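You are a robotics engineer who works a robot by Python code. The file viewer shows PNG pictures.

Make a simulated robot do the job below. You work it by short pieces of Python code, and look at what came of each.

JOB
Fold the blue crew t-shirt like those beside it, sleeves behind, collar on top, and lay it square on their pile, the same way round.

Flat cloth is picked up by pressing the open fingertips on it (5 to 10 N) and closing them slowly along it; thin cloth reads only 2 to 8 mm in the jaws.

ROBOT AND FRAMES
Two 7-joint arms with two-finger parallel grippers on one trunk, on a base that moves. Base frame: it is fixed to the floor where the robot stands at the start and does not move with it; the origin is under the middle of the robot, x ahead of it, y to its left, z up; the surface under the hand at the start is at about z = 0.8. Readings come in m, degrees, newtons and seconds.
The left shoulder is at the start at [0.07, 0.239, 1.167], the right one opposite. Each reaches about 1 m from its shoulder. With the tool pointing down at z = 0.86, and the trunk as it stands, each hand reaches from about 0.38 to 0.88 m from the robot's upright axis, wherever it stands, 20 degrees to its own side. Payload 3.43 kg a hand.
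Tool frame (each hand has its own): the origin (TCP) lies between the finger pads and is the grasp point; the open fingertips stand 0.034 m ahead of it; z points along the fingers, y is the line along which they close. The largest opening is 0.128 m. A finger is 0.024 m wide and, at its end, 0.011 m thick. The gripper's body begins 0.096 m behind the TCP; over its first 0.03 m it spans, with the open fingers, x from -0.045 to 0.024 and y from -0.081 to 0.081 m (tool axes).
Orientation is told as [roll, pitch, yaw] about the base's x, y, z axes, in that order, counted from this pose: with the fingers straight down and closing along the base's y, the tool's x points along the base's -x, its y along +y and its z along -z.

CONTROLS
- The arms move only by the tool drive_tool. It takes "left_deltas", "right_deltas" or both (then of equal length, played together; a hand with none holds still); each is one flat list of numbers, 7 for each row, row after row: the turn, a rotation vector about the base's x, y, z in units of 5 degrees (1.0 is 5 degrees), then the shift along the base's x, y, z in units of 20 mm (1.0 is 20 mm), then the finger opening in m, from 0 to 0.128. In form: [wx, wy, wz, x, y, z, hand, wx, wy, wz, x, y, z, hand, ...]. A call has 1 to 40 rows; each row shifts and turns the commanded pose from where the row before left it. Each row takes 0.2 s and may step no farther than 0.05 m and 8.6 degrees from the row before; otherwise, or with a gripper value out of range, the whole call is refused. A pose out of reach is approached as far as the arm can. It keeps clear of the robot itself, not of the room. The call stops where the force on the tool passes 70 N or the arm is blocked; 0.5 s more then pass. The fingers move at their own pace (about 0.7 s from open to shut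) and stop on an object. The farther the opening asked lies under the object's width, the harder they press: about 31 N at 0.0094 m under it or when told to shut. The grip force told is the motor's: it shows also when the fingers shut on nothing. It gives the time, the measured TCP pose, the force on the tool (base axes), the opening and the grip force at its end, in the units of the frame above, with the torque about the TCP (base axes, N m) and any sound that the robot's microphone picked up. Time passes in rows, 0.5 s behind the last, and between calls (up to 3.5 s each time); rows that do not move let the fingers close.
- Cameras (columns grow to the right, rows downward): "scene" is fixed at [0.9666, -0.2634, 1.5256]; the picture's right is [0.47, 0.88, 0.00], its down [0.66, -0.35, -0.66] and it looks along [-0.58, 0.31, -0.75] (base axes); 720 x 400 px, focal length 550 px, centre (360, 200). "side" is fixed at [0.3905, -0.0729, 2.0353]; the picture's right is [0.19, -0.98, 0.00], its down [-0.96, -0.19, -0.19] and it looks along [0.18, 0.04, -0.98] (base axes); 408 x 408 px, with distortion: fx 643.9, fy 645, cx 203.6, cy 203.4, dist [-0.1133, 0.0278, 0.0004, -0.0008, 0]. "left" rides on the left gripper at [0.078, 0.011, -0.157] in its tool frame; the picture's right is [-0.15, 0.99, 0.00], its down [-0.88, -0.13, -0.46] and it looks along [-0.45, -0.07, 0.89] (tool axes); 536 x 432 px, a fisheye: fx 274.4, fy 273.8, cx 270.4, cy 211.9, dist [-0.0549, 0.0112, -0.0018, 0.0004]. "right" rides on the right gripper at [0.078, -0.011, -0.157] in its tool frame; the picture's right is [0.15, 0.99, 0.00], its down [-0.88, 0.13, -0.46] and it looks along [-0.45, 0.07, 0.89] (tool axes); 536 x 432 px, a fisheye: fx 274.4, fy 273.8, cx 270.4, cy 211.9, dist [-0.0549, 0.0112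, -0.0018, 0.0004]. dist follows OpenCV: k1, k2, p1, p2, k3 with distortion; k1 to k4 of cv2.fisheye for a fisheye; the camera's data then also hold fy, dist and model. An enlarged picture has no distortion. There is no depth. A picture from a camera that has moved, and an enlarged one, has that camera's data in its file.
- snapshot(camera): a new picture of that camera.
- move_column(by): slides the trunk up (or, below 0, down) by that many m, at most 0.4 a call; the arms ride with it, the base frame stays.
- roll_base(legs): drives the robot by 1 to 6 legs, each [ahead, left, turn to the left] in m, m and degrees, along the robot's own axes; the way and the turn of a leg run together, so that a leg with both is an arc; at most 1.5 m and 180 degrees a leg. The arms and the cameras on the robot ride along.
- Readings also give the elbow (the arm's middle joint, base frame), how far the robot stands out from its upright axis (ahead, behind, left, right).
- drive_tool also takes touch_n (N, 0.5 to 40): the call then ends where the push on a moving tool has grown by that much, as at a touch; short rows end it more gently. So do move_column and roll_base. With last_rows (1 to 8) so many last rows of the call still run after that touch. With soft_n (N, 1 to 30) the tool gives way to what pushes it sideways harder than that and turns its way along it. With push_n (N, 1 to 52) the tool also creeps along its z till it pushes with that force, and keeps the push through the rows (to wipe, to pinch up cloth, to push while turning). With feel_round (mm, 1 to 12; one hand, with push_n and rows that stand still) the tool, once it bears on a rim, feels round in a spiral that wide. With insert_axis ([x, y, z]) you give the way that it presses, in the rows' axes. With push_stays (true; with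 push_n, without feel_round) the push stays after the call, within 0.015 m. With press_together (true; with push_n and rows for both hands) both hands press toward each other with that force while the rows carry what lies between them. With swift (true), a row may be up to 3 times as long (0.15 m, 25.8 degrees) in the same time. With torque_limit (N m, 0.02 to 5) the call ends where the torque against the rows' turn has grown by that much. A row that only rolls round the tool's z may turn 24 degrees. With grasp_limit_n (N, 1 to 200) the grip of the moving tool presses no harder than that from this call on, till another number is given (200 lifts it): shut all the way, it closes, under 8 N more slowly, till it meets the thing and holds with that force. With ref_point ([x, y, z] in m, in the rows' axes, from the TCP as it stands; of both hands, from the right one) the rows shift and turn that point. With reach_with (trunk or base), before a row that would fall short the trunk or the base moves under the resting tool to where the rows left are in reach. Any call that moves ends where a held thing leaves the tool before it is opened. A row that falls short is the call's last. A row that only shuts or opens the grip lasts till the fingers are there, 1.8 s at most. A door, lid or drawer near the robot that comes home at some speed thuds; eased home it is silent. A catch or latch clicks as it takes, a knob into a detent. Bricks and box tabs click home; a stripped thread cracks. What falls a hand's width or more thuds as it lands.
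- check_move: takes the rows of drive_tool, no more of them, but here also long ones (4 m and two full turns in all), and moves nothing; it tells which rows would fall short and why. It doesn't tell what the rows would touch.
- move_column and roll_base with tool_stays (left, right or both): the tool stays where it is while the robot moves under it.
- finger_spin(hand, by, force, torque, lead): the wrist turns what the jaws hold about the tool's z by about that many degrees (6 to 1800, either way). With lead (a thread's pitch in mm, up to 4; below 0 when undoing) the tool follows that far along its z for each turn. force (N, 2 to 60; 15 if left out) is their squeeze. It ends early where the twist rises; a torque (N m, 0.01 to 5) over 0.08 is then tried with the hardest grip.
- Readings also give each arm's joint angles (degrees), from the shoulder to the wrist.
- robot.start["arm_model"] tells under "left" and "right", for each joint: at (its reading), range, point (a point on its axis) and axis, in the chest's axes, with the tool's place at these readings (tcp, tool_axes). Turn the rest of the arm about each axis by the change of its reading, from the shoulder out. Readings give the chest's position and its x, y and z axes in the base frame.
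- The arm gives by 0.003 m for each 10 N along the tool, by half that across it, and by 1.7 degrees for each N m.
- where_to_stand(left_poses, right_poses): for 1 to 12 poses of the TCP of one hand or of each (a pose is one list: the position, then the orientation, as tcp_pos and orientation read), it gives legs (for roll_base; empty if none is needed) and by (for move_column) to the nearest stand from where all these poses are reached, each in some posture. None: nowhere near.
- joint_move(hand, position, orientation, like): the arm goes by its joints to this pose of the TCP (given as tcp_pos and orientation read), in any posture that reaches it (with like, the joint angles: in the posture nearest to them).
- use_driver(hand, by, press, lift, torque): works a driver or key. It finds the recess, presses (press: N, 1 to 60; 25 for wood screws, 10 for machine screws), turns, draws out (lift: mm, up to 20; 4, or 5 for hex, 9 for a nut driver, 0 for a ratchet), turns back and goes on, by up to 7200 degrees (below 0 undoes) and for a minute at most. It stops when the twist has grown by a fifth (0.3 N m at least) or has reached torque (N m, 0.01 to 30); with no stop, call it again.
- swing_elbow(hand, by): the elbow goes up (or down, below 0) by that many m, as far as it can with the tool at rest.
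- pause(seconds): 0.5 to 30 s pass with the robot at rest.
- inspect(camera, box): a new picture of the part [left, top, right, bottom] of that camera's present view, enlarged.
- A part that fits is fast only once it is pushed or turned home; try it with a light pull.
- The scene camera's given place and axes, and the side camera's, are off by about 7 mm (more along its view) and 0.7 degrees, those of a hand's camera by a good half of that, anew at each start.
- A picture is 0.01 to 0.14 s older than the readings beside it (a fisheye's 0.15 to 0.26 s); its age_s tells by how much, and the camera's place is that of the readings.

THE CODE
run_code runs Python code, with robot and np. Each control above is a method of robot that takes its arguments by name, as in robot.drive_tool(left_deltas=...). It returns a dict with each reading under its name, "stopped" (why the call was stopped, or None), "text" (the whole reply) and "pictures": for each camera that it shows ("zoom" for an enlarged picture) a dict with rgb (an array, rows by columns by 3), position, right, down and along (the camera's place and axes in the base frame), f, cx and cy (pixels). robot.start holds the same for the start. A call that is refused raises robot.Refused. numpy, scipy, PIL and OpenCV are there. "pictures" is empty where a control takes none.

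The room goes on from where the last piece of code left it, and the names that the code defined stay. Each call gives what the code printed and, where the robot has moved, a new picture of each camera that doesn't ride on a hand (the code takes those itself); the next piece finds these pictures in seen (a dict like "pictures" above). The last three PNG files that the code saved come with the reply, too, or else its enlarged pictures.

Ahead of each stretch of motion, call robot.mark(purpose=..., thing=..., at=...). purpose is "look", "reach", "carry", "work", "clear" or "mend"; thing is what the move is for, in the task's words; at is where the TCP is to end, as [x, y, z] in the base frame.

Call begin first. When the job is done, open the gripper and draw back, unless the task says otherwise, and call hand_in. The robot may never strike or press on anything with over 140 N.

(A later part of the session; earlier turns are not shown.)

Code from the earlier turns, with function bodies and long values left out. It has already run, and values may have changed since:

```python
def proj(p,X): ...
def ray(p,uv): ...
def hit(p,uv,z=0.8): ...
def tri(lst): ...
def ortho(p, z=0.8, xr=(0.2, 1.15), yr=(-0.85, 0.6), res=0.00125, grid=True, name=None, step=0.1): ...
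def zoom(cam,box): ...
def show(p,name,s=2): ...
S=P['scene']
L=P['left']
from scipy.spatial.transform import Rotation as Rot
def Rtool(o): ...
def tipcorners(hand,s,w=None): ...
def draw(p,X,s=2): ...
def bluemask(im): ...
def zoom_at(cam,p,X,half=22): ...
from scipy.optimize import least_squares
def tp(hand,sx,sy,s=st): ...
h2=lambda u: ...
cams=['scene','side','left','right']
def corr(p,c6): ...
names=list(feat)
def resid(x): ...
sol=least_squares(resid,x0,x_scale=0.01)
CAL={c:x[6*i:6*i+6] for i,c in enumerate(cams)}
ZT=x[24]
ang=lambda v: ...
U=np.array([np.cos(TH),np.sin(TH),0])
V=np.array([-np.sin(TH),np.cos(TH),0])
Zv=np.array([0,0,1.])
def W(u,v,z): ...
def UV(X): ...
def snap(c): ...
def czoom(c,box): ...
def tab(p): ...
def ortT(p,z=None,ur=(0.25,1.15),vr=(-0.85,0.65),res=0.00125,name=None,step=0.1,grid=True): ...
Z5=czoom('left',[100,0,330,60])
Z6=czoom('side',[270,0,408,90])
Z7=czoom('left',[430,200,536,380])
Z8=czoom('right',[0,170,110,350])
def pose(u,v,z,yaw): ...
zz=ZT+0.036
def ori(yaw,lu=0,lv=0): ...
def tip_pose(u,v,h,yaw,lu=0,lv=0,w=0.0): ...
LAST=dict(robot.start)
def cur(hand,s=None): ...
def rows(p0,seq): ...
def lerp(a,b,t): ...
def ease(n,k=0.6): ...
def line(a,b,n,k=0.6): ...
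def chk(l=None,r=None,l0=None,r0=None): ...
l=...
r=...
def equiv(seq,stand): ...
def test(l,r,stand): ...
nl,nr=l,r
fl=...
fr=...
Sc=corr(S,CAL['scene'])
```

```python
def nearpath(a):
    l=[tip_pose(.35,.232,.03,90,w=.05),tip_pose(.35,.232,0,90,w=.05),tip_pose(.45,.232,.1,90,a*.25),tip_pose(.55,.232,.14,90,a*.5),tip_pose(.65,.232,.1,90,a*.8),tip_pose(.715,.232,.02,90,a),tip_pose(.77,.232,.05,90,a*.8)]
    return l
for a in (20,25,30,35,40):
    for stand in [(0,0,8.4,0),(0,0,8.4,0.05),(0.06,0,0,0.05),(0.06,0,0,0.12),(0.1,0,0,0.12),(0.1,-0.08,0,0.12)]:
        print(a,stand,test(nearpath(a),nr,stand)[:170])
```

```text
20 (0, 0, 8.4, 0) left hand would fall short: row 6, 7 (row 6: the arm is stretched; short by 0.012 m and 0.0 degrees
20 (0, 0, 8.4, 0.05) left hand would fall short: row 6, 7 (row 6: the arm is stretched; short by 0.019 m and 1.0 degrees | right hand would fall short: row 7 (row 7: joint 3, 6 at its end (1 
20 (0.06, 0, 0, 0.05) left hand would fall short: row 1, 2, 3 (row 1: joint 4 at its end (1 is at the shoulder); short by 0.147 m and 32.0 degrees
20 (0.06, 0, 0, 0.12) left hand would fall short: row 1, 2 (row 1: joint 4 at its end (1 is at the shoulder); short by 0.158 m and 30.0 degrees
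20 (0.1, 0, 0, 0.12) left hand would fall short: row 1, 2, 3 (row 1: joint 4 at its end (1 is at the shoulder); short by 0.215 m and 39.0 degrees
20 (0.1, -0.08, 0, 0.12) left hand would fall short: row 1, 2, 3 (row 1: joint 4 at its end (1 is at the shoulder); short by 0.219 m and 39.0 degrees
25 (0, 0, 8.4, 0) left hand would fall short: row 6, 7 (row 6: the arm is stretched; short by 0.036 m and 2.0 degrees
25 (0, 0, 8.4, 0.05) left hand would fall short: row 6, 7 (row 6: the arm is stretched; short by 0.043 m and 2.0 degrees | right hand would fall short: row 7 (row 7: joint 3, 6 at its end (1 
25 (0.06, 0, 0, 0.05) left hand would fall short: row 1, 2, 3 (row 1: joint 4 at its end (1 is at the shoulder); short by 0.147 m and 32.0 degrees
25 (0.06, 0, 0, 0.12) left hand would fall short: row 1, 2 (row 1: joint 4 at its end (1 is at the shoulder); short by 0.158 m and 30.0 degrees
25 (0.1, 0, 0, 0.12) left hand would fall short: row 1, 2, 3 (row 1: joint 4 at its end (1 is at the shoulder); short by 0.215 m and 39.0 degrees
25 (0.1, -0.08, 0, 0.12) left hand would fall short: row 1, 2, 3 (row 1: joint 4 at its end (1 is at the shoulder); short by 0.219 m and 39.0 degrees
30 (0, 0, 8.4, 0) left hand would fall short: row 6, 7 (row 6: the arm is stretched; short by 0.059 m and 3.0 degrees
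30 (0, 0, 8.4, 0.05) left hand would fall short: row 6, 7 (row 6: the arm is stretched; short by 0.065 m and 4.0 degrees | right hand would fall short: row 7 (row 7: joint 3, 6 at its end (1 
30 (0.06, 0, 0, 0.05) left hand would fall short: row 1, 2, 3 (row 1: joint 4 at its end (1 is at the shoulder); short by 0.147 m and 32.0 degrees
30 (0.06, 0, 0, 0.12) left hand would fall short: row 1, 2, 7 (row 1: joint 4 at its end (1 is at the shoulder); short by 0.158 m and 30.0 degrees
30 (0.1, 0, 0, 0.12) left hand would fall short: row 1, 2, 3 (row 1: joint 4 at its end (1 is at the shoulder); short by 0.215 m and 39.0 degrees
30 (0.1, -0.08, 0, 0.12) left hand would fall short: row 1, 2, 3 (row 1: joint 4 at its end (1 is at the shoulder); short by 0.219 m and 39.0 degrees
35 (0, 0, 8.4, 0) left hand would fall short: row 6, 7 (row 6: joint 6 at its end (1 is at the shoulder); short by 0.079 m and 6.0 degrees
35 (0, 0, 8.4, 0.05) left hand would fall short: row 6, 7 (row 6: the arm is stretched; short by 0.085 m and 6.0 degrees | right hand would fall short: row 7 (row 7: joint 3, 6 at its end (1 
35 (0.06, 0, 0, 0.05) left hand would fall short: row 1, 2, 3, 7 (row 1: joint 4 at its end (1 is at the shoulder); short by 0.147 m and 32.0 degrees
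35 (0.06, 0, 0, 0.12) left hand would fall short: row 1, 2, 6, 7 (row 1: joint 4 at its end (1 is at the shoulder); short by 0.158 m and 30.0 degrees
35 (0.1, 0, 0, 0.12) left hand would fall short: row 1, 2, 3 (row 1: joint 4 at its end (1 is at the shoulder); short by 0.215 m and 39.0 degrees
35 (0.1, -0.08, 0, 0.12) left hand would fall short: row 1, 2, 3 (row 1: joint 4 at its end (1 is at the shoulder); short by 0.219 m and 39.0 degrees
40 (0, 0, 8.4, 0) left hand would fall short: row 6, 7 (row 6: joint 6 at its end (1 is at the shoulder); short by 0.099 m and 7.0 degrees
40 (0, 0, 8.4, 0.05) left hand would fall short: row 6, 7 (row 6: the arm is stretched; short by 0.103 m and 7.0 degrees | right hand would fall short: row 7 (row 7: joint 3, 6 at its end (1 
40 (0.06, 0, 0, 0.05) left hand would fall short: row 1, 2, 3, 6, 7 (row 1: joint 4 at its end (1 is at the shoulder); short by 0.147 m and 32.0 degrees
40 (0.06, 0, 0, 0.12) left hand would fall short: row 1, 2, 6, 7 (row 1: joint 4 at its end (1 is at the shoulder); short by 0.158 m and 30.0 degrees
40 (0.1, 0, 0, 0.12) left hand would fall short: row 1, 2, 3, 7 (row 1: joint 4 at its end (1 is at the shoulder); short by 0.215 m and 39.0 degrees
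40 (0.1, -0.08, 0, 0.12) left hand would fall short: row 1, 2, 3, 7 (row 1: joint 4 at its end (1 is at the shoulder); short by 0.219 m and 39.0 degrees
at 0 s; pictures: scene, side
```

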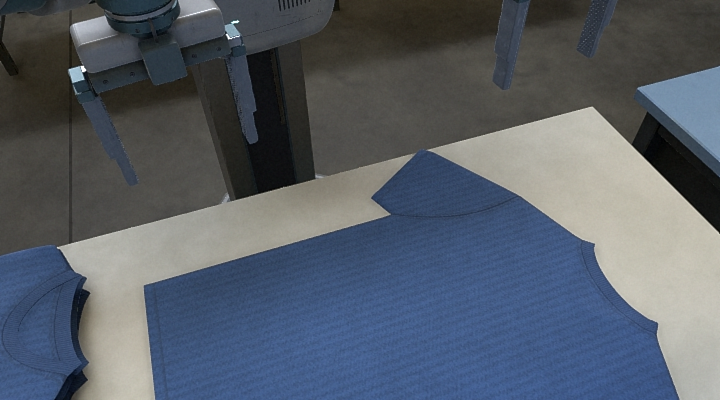

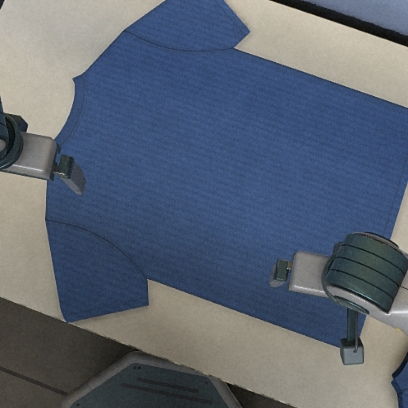

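```python
CMD={h:cur(h) for h in('left','right')}
def rep(s):
    for h in('left','right'):
        p,r,w=cur(h,s); t=UV(p-r.apply([0,0,0.034])); t[2]-=ZT
        print(h,'tip uvh',t.round(4),'ori',s[h+'_orientation'],'w',w,'grip',s[h+'_grip_force'],'F',s[h+'_contact_force'],'q',s[h+'_joint angles'])
    print('stopped',s['stopped'],'t',s['time_s'],'base',s['robot x, y, heading'],'chest',s['chest position'])
def go(l=None,r=None,meas=False,**kw):
    global LAST
    a={}
    for h,seq in(('left',l),('right',r)):
        if seq:
            a[h+'_deltas']=rows(cur(h) if meas else CMD[h],seq)
    s=robot.drive_tool(**a,**kw); LAST=s
    for h,seq in(('left',l),('right',r)):
        if seq: CMD[h]=seq[-1]
    rep(s); return s
gl=tip_pose(.348,.228,.014,90,w=.044); gr=tip_pose(.467,-.277,.014,-90,w=.04)
def approach(a,b,n,above=0.05):
    "flowing path from a to b that ends going straight down"
    c=b[0]+Zv*above; out=[]
    for t in ease(n,0.7):
        p=(1-t)**2*a[0]+2*t*(1-t)*c+t*t*b[0]
        k=lerp(a,b,min(1,t*1.06)); out.append((p,k[1],k[2]))
    return out
l=approach(CMD['left'],gl,18,0.11); r=approach(CMD['right'],gr,18,0.11)
t=chk(l,r)
if 'short' not in t:
    robot.mark(purpose='reach',thing='near sleeve and near hem corner of the blue t-shirt',at=list(gl[0]))
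    s=go(l,r)
    a=snap('left');b=snap('right'); show(a,'a.png');show(b,'b.png')
```

```text
every row is in reach
left tip uvh [0.3466 0.2276 0.0144] ori [0.3, -0.1, 81.5] w 0.0441 grip 0.0 F [-0.2, -0.2, -0.2] q [95.4, 40.4, -115.0, 142.2, -104.7, 73.7, 4.4]
right tip uvh [ 0.466  -0.277   0.0148] ori [-0.3, -0.1, -98.4] w 0.0399 grip 0.0 F [0.1, 0.1, 0.2] q [92.5, 68.5, -109.0, 133.4, -100.9, 77.4, -15.7]
stopped None t 4.9 base [0.0005, 0.0001, -0.0] chest [0.0038, -0.0008, 1.1668]
at 5 s; pictures: scene, side, a.png, b.png
```

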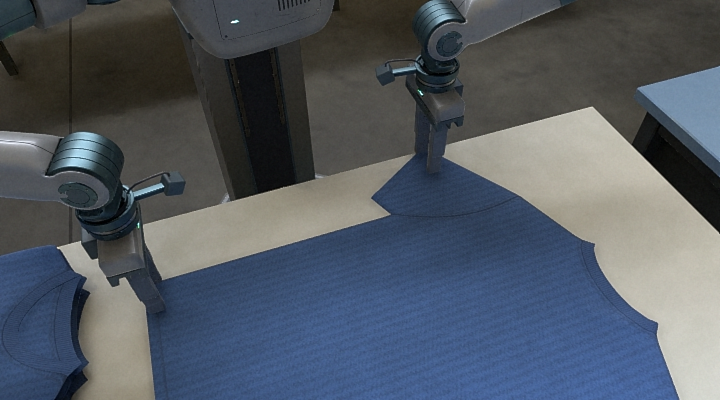

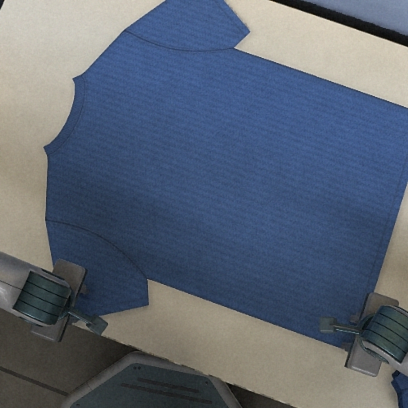

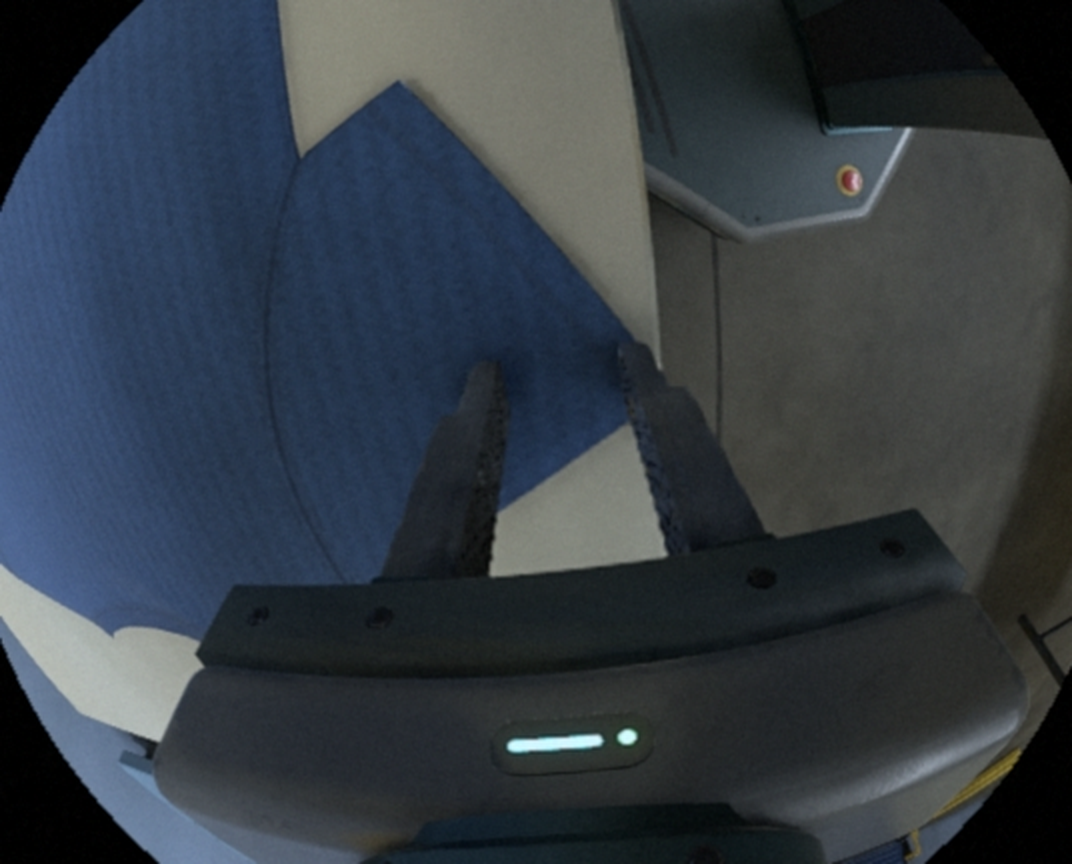

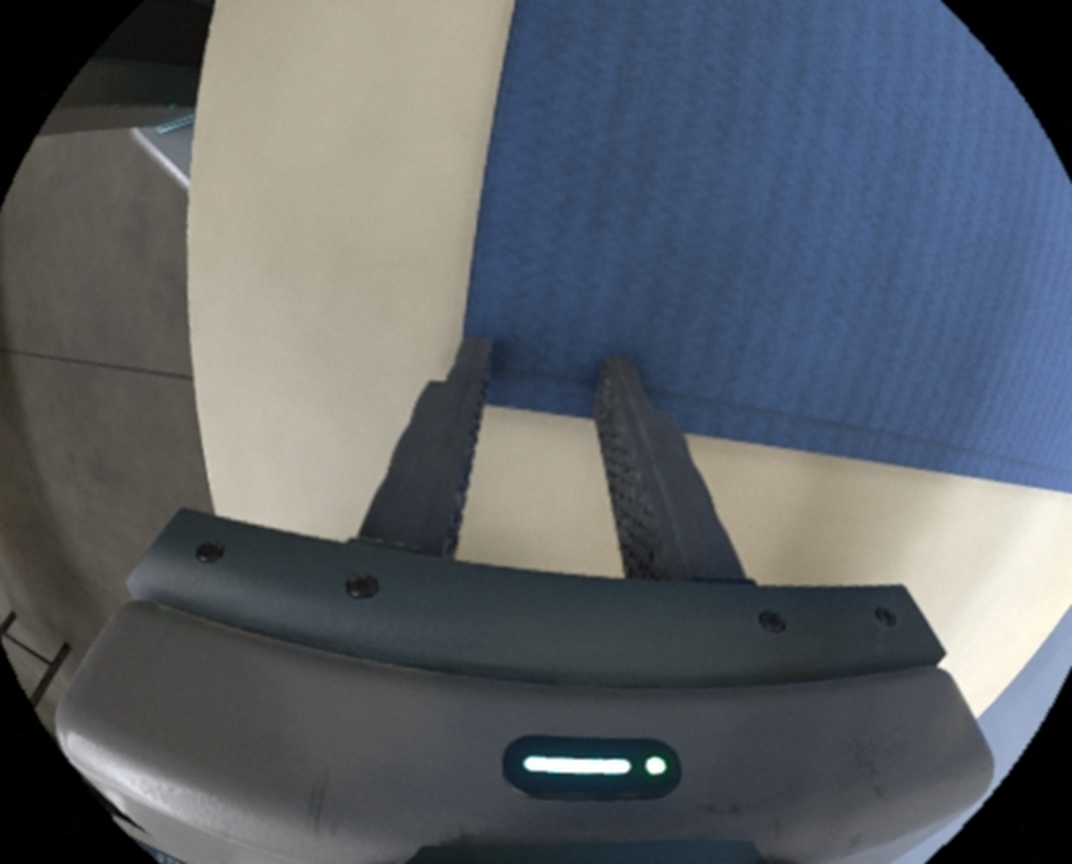

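```python
robot.mark(purpose='reach',thing='near sleeve and near hem corner of the blue t-shirt',at=list(gl[0]-Zv*0.013))
s=go([CMD['left']]*7,[CMD['right']]*7,push_n=7)
print(s['text'])
```

```text
left tip uvh [0.3467 0.2274 0.0049] ori [0.2, 0.0, 81.5] w 0.0441 grip 0.9 F [0.2, 0.2, 6.9] q [94.0, 40.2, -115.4, 141.6, -106.3, 73.6, 4.5]
right tip uvh [ 0.4658 -0.2774  0.0047] ori [-0.1, -0.1, -98.3] w 0.0399 grip 0.0 F [-0.1, 0.2, 6.1] q [91.1, 68.3, -109.4, 133.0, -102.6, 76.5, -15.5]
stopped None t 6.5 base [0.0005, 0.0001, -0.0] chest [0.003, -0.0006, 1.1672]
time_s: 6.5
left_tcp_pos: [0.3763, 0.1743, 0.8366]
left_orientation: [0.2, 0.0, 81.5]
left_contact_force: [0.2, 0.2, 6.9]
left_mean force: [0.16, -0.27, 1.38]
left_moment: [-0.01, 0.06, 0.02]
left_width: 0.0441
left_grip_force: 0.9
left_joint angles: [94.0, 40.2, -115.4, 141.6, -106.3, 73.6, 4.5]
left_elbow: [0.416, 0.494, 1.178]
right_tcp_pos: [0.4204, -0.3424, 0.8364]
right_orientation: [-0.1, -0.1, -98.3]
right_contact_force: [-0.1, 0.2, 6.1]
right_mean force: [0.09, 0.09, 1.24]
right_moment: [-0.09, -0.13, -0.01]
right_width: 0.0399
right_grip_force: 0.0
right_joint angles: [91.1, 68.3, -109.4, 133.0, -102.6, 76.5, -15.5]
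right_elbow: [0.257, -0.626, 1.16]
left joints allow a turn about the tool's z of: [190.0, -170.0]
right joints allow a turn about the tool's z of: [190.0, -160.0]
trunk travel left (down, up): [-0.647, 0.293]
robot x, y, heading: [0.0005, 0.0001, -0.0]
stands out: [0.5, 0.3, 0.57, 0.7]
chest position: [0.003, -0.0006, 1.1672]
chest axes: [[1.0, 0.0, -0.0025], [0.0, 1.0, 0.0005], [0.0025, -0.0005, 1.0]]
at 6 s; pictures: scene, side
```

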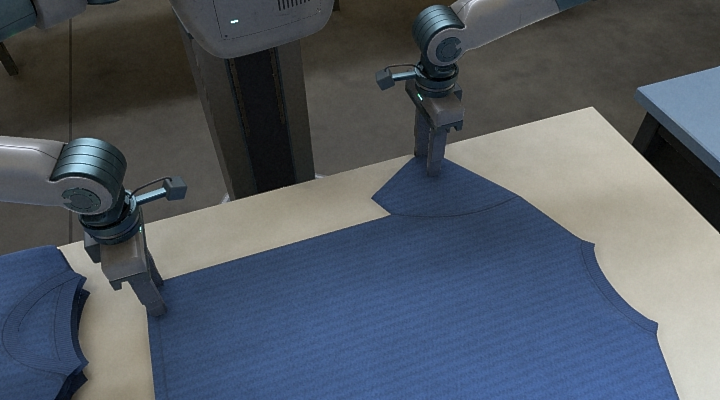

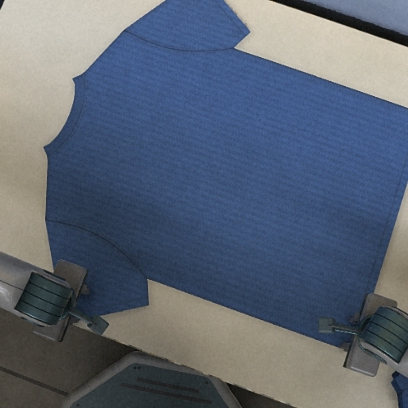

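```python
def pinch_seq(hand,dirv,n=7,share=0.5,hold=2):
    p,r,w=cur(hand); ws=list(np.linspace(w,0,n+1)[1:])+[0]*hold
    return [(p+dirv*share*(w-max(x,0.004)),r,x) for x in ws]
l=pinch_seq('left',U); r=pinch_seq('right',U)
robot.mark(purpose='reach',thing='near sleeve and near hem corner of the blue t-shirt',at=list(l[-1][0]))
s=go(l,r,meas=True,push_n=7)
a=czoom('left',[200,120,350,260]);b=czoom('right',[200,120,350,260]); show(a,'a.png',1);show(b,'b.png',1)
```

```text
left tip uvh [0.3657 0.228  0.0048] ori [0.2, 0.1, 81.4] w 0.0036 grip 27.5 F [-2.3, 0.0, 8.1] q [94.3, 40.2, -114.8, 138.5, -104.6, 73.0, 1.1]
right tip uvh [ 0.483  -0.2765  0.0048] ori [0.0, -0.2, -98.2] w 0.0066 grip 3.9 F [-1.6, 0.3, 5.7] q [91.0, 67.1, -108.7, 130.2, -101.6, 76.5, -17.3]
stopped None t 8.6 base [0.0005, 0.0001, -0.0] chest [0.0027, -0.0006, 1.1668]
at 9 s; pictures: scene, side, a.png, b.png
```

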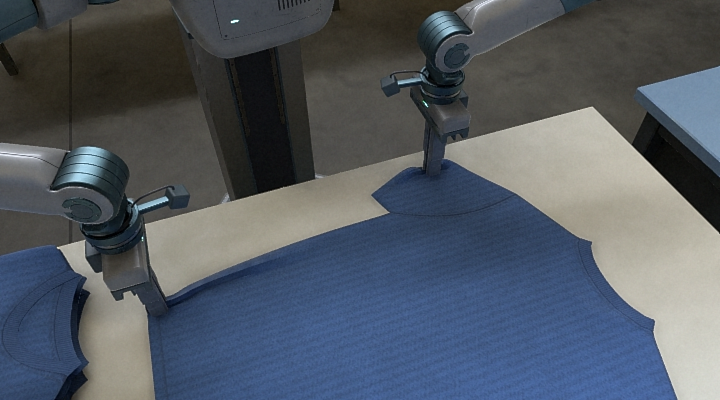

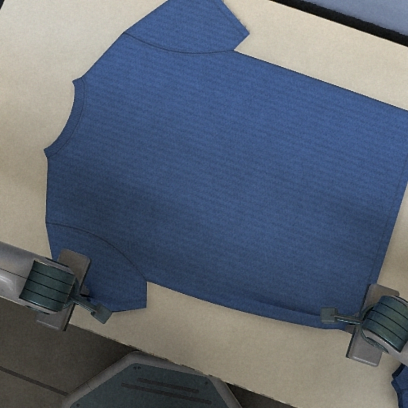

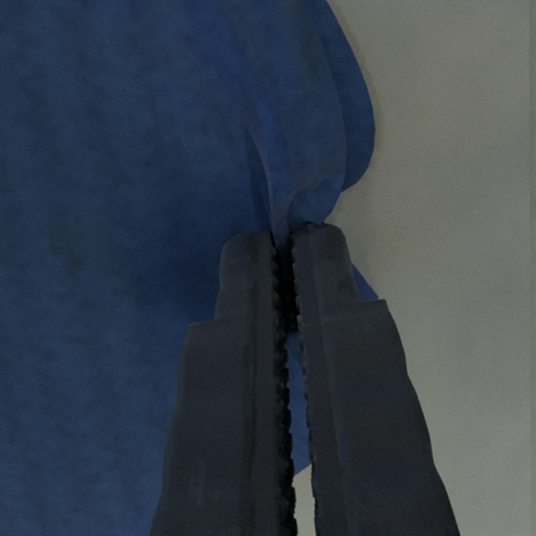

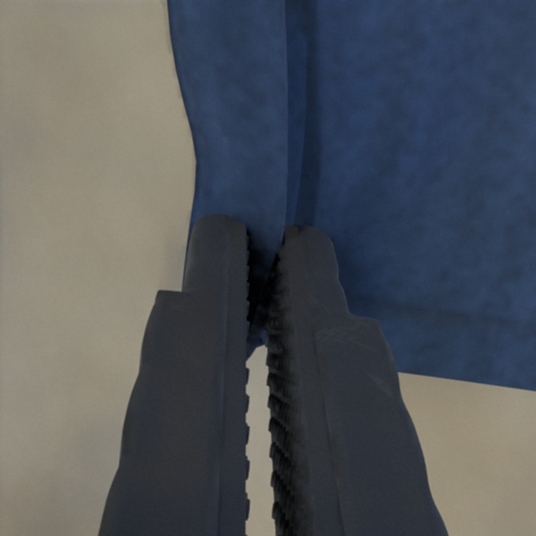

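```python
_res=resid
def resid2(x):
    r=_res(x); r[24]=(x[24]-0.802)/0.0007; return r
sol=least_squares(resid2,sol.x,x_scale=0.01); x=sol.x
CAL={c:x[6*i:6*i+6] for i,c in enumerate(cams)}; print(x[24],np.sqrt((sol.fun**2).mean()))
F={n:x[25:].reshape(-1,2)[i] for i,n in enumerate(names)}
for n in F: print(n,UV(F[n]).round(4))
ZT=0.800
def top(name='a.png',z=0.803,ur=(0.28,1.1),vr=(-0.42,0.48),cam='side'):
    p=snap(cam); return ortT(p,z=z,ur=ur,vr=vr,res=0.0009,name=name,step=0.05)
top(); top('b.png',cam='scene')
s=robot.snapshot(camera='right'); print(s['text'][:600])
show(czoom('right',[200,120,350,260]),'c.png',1)
```

```text
0.8013132912787493 0.8145892764035073
hem_near [ 0.4345 -0.2926]
hem_far [ 0.9241 -0.2918]
cuff_near [0.3895 0.1029]
pit_near [0.4349 0.1219]
collar_near [0.61   0.4084]
collar_far [0.7644 0.4082]
cuff_far [0.9836 0.1009]
pit_far [0.9385 0.121 ]
taken
at 9 s; pictures: a.png, b.png, c.png
```

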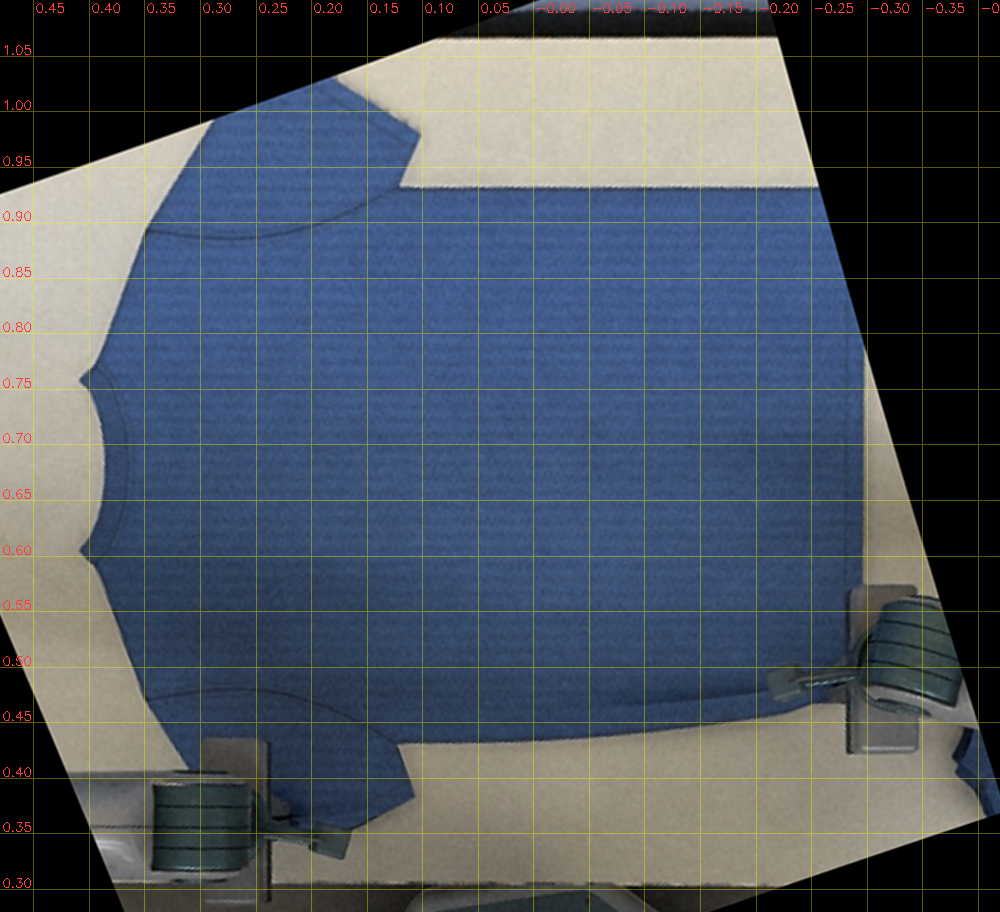

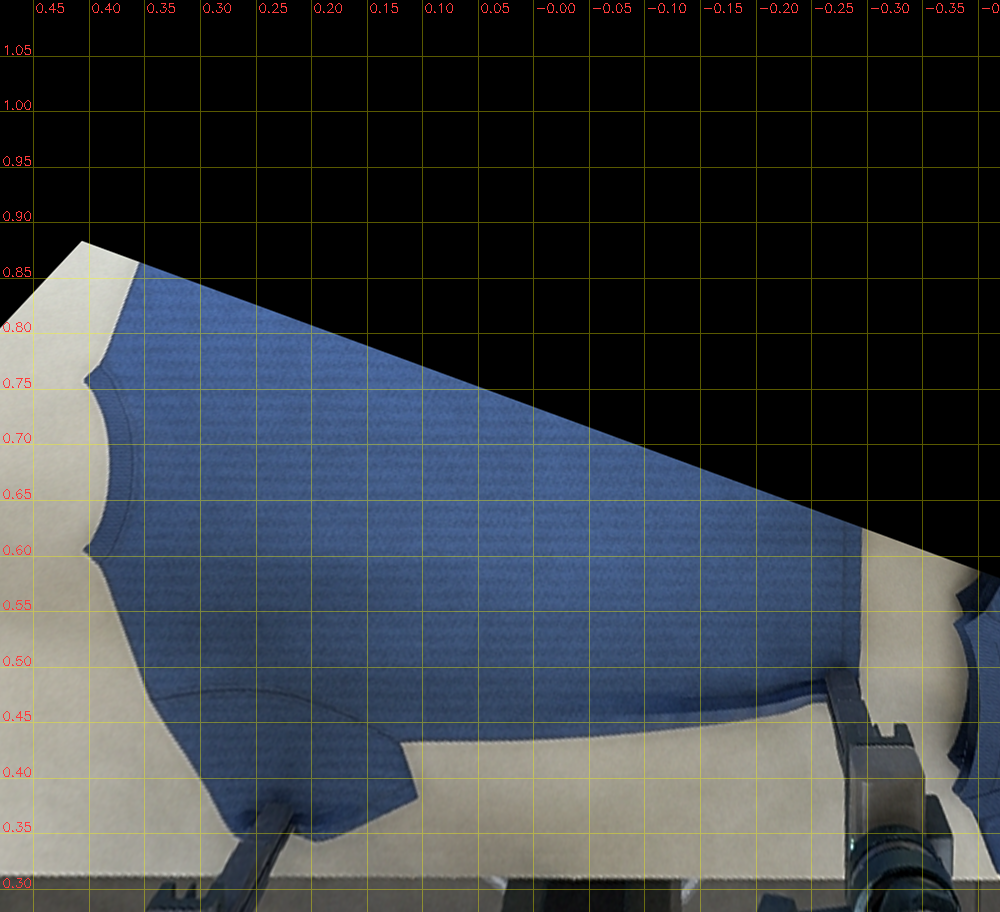

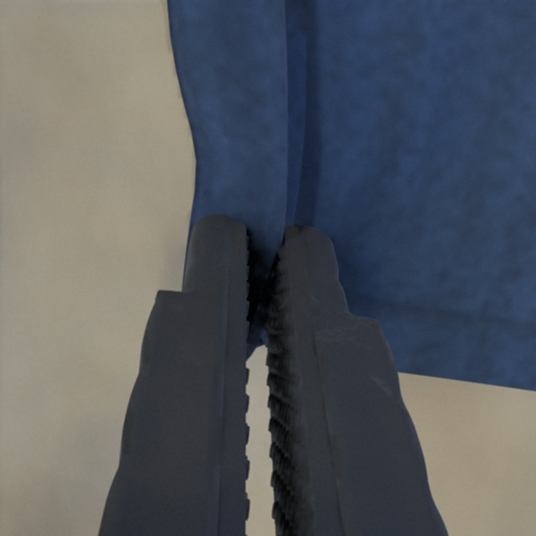

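```python
def arc(u0,uf,u1,v,yaw,k,lean,phis,h0=0.003,h1=0.02,lean_pow=1.0):
    out=[]
    for ph in phis:
        t=ph/180; c=np.cos(np.radians(ph)); s_=np.sin(np.radians(ph))
        u=uf+(u0-uf)*c if c>=0 else uf-(u1-uf)*c
        out.append(tip_pose(u,v,h0+(h1-h0)*t+k*abs(u0-uf)*s_,yaw,lean(ph)))
    return out
ll=lambda ph:np.interp(ph,[0,30,115,180],[0,0,20,45])
AL=lambda phis:arc(.366,.542,.711,.228,90,0.86,ll,phis)
AR=lambda phis:arc(.483,.542,.596,-.2765,-90,0.9,ll,phis)
print(test(AL(np.linspace(15,115,6)),AR(np.linspace(15,115,6)),(0,0,8.4,0)))
ph=np.linspace(115,180,4)
def farp(a):
    fl=[tip_pose(1.015,.228,.06,90,w=.05),tip_pose(1.015,.228,0,90,w=.05)]+arc(.995,.822,.655,.228,90,.86,lambda p:-a*p/180,[45,90,135,180])+[tip_pose(.61,.228,.06,90,-a*.8)]
    fr=[tip_pose(.9,-.277,.06,-90,w=.05),tip_pose(.9,-.277,0,-90,w=.05)]+arc(.881,.822,.768,-.277,-90,.9,lambda p:-45*p/180,[45,90,135,180])+[tip_pose(.72,-.277,.06,-90,-40)]
    return fl,fr
for stand in [(0.14,0,-12,0),(0.14,0,-12,0.08),(0.16,0,-5,0),(0.16,0,-5,0.08),(0.18,0,0,0),(0.18,0,0,0.08),(0.18,0.05,0,0.0),(0.18,-0.05,0,0.0)]:
    print(stand,'near end:',test(AL(ph)+[tip_pose(.77,.228,.06,90,38)],AR(ph)+[tip_pose(.65,-.2765,.06,-90,38)],stand)[:260])
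    print('     far30:',test(*farp(30),stand)[:260])
```

```text
ok
(0.14, 0, -12, 0) near end: ok
     far30: left hand would fall short: row 6, 7 (row 6: joint 4 at its end (1 is at the shoulder); short by 0.065 m and 5.0 degrees
(0.14, 0, -12, 0.08) near end: ok
     far30: left hand would fall short: row 2, 7 (row 2: the arm is stretched; short by 0.037 m and 0.0 degrees
(0.16, 0, -5, 0) near end: ok
     far30: left hand would fall short: row 6, 7 (row 6: joint 4 at its end (1 is at the shoulder); short by 0.049 m and 3.0 degrees
(0.16, 0, -5, 0.08) near end: ok
     far30: left hand would fall short: row 1, 2, 7 (row 1: the arm is stretched; short by 0.006 m and 0.0 degrees | right hand would fall short: row 6 (row 6: joint 5 at its end (1 is at the shoulder); short by 0.005 m and 1.0 degrees
(0.18, 0, 0, 0) near end: ok
     far30: left hand would fall short: row 2, 6, 7 (row 2: the arm is stretched; short by 0.01 m and 0.0 degrees
(0.18, 0, 0, 0.08) near end: ok
     far30: left hand would fall short: row 1, 2, 7 (row 1: the arm is stretched; short by 0.007 m and 0.0 degrees | right hand would fall short: row 6, 7 (row 6: joint 5 at its end (1 is at the shoulder); short by 0.012 m and 3.0 degrees
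(0.18, 0.05, 0, 0.0) near end: ok
     far30: left hand would fall short: row 2, 6, 7 (row 2: the arm is stretched; short by 0.03 m and 0.0 degrees
(0.18, -0.05, 0, 0.0) near end: ok
     far30: left hand would fall short: row 2, 6, 7 (row 2: joint 4 at its end (1 is at the shoulder); short by 0.02 m and 0.0 degrees
at 9 s; pictures: scene, side
```

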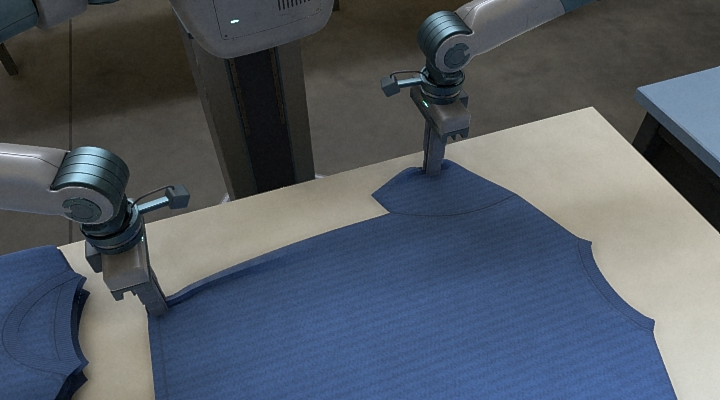

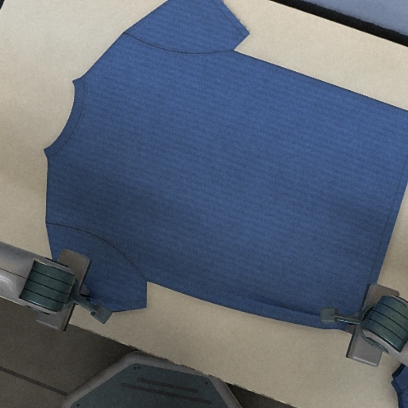

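```python
ph=115*ease(13,0.6)
l=AL(ph); r=AR(ph)
robot.mark(purpose='work',thing='near side and sleeve of the blue t-shirt',at=list(l[-1][0]))
s=go(l,r,meas=True)
show(snap('left'),'a.png');show(snap('right'),'b.png')
```

```text
left tip uvh [0.6136 0.2267 0.1487] ori [19.8, -0.2, 81.6] w 0.0036 grip 27.2 F [-1.5, -0.4, -0.1] q [101.1, 19.3, -105.0, 69.9, -63.8, 98.3, -49.8]
right tip uvh [ 0.5651 -0.2769  0.0602] ori [-19.8, -0.1, -98.7] w 0.0042 grip 30.7 F [-1.1, 0.4, -0.1] q [95.3, 54.9, -105.3, 98.9, -73.4, 91.0, -39.3]
stopped None t 11.7 base [0.0005, 0.0001, -0.0] chest [0.0053, -0.0012, 1.1663]
at 12 s; pictures: scene, side, a.png, b.png
```

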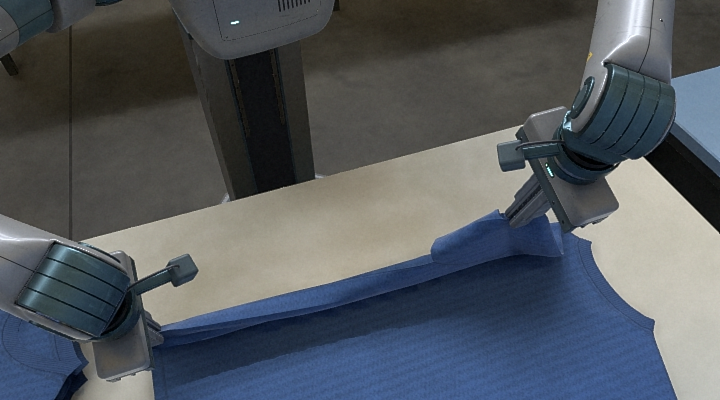

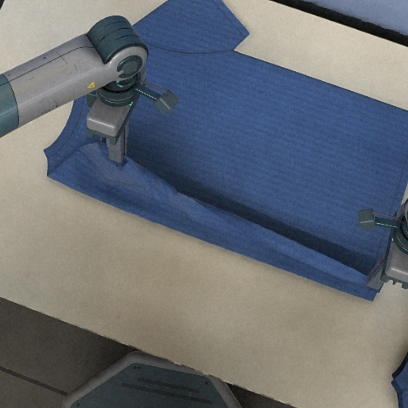

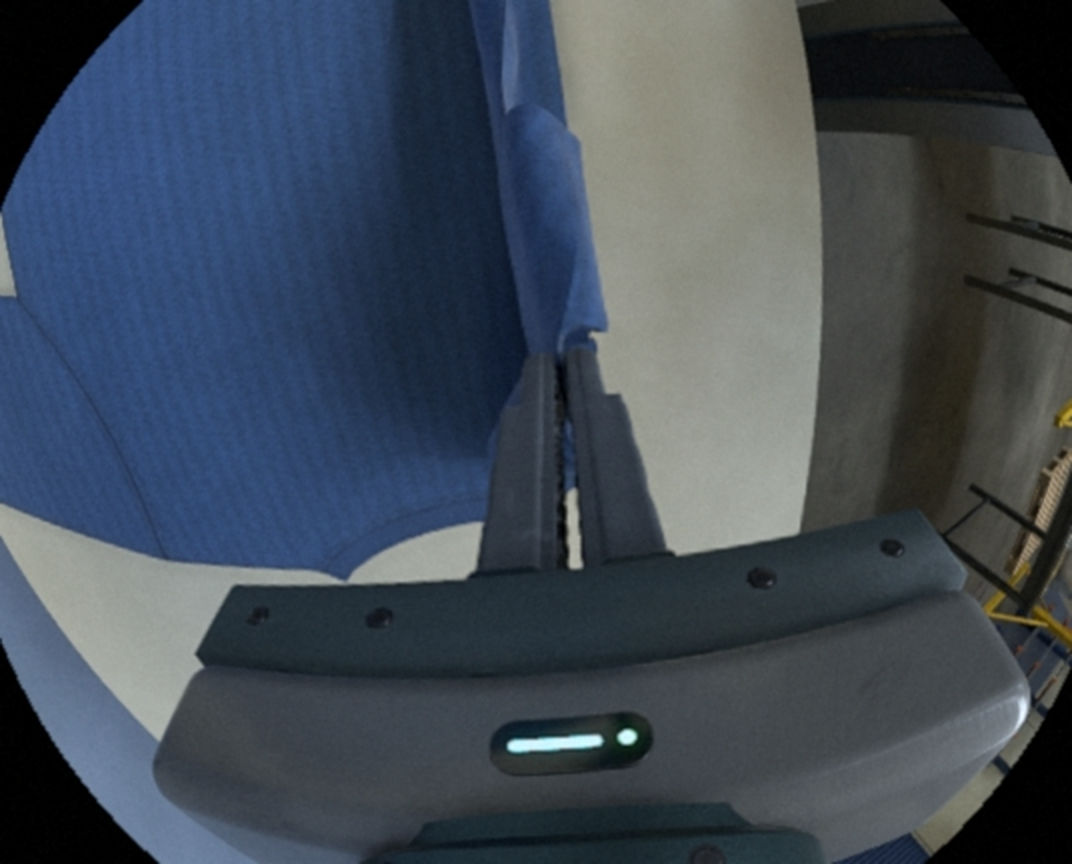

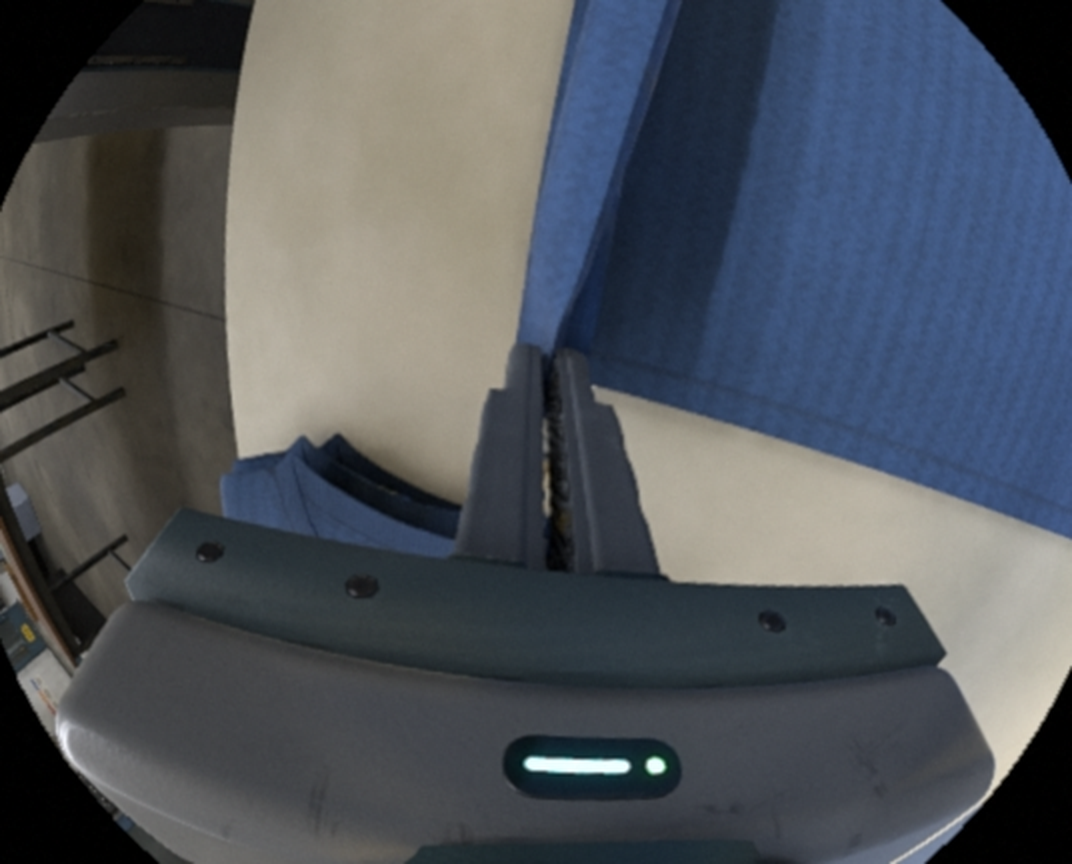

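```python
robot.mark(purpose='work',thing='near side and sleeve of the blue t-shirt',at=list(cur('left')[0]))
s=robot.roll_base(legs=[[0.175,0.0,-13.4]],tool_stays='both'); LAST=s; rep(s); print(s['text'][-400:])
top()
```

```text
left tip uvh [0.6121 0.2258 0.1487] ori [19.9, -0.4, 81.3] w 0.0036 grip 26.8 F [-0.8, -0.2, -0.7] q [108.4, 52.4, -107.5, 121.5, -63.4, 88.8, -19.7]
right tip uvh [ 0.561  -0.2778  0.0605] ori [-19.9, 0.2, -99.0] w 0.0042 grip 31.4 F [-1.2, 0.2, -0.1] q [94.8, 49.5, -104.9, 122.2, -75.1, 86.5, -24.3]
stopped None t 16.4 base [0.169, -0.0218, -13.8] chest [0.1744, -0.021, 1.166]
ht_width: 0.0042
right_grip_force: 31.4
right_joint angles: [94.8, 49.5, -104.9, 122.2, -75.1, 86.5, -24.3]
right_elbow: [0.403, -0.637, 1.183]
trunk travel left (down, up): [-0.647, 0.293]
robot x, y, heading: [0.169, -0.0218, -13.8]
stands out: [0.57, 0.3, 0.64, 0.62]
chest position: [0.1744, -0.021, 1.166]
chest axes: [[0.9718, -0.236, -0.0035], [0.236, 0.9718, -0.0002], [0.0034, -0.0006, 1.0]]
at 17 s; pictures: scene, side, a.png
```

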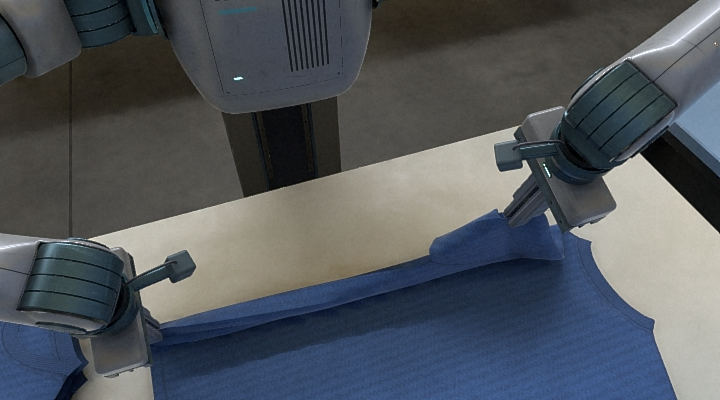

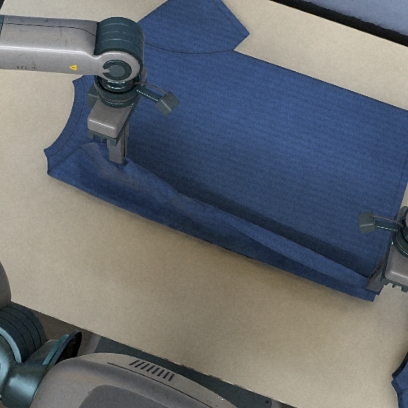

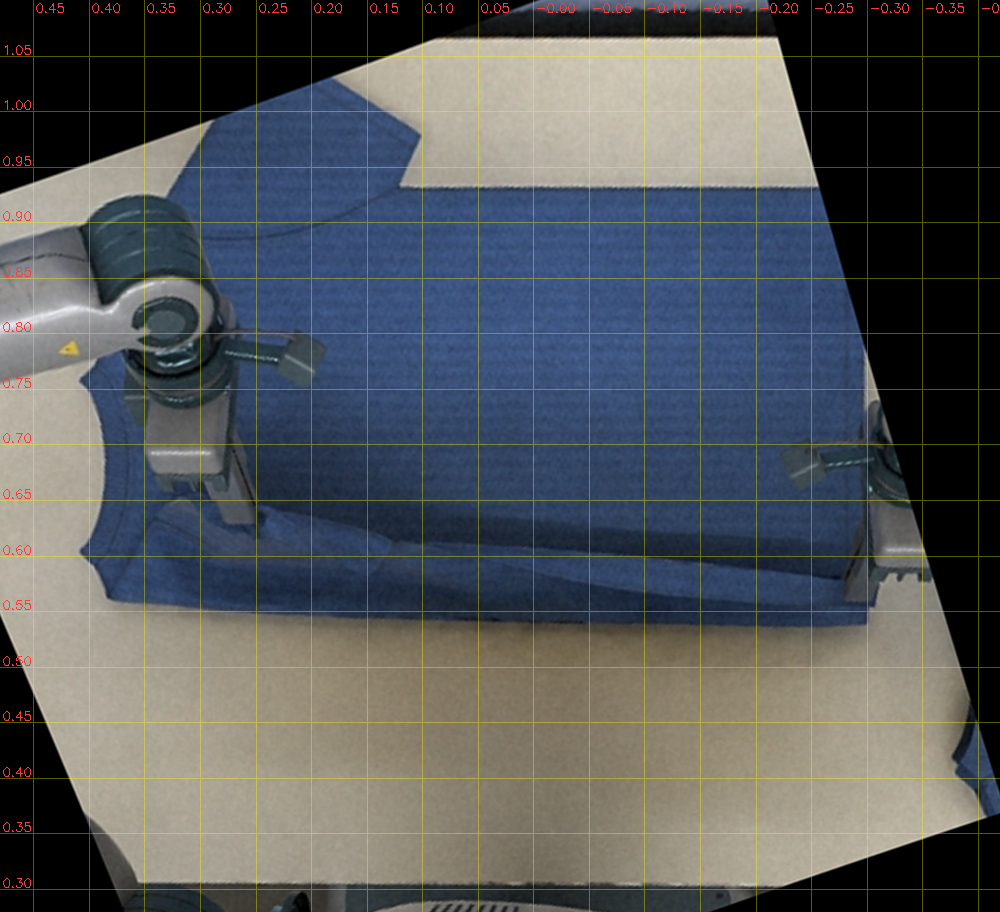

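```python
AL=lambda phis:arc(.366,.542,.706,.228,90,0.86,ll,phis,h1=0.018)
AR=lambda phis:arc(.483,.542,.597,-.2765,-90,0.9,ll,phis,h1=0.018)
ph=115+65*ease(9,0.6)
l=AL(ph); r=AR(ph)
if 'short' not in chk(l,r):
    robot.mark(purpose='work',thing='near side and sleeve of the blue t-shirt',at=list(l[-1][0]))
    s=go(l,r,meas=True)
    top(); show(snap('left'),'b.png');show(snap('right'),'c.png')
```

```text
every row is in reach
left tip uvh [0.7061 0.2279 0.0176] ori [44.9, -0.1, 81.8] w 0.0036 grip 26.4 F [-1.8, -0.8, 0.0] q [87.5, 35.4, -111.3, 75.4, -55.6, 100.8, -48.2]
right tip uvh [ 0.5975 -0.2767  0.0178] ori [-44.7, -0.1, -98.2] w 0.0039 grip 31.1 F [-2.5, 0.8, -0.2] q [85.5, 36.4, -107.0, 91.3, -60.9, 100.2, -42.1]
stopped None t 19.7 base [0.1689, -0.0218, -13.8] chest [0.1756, -0.0214, 1.1661]
at 21 s; pictures: scene, side, a.png, b.png, c.png
```

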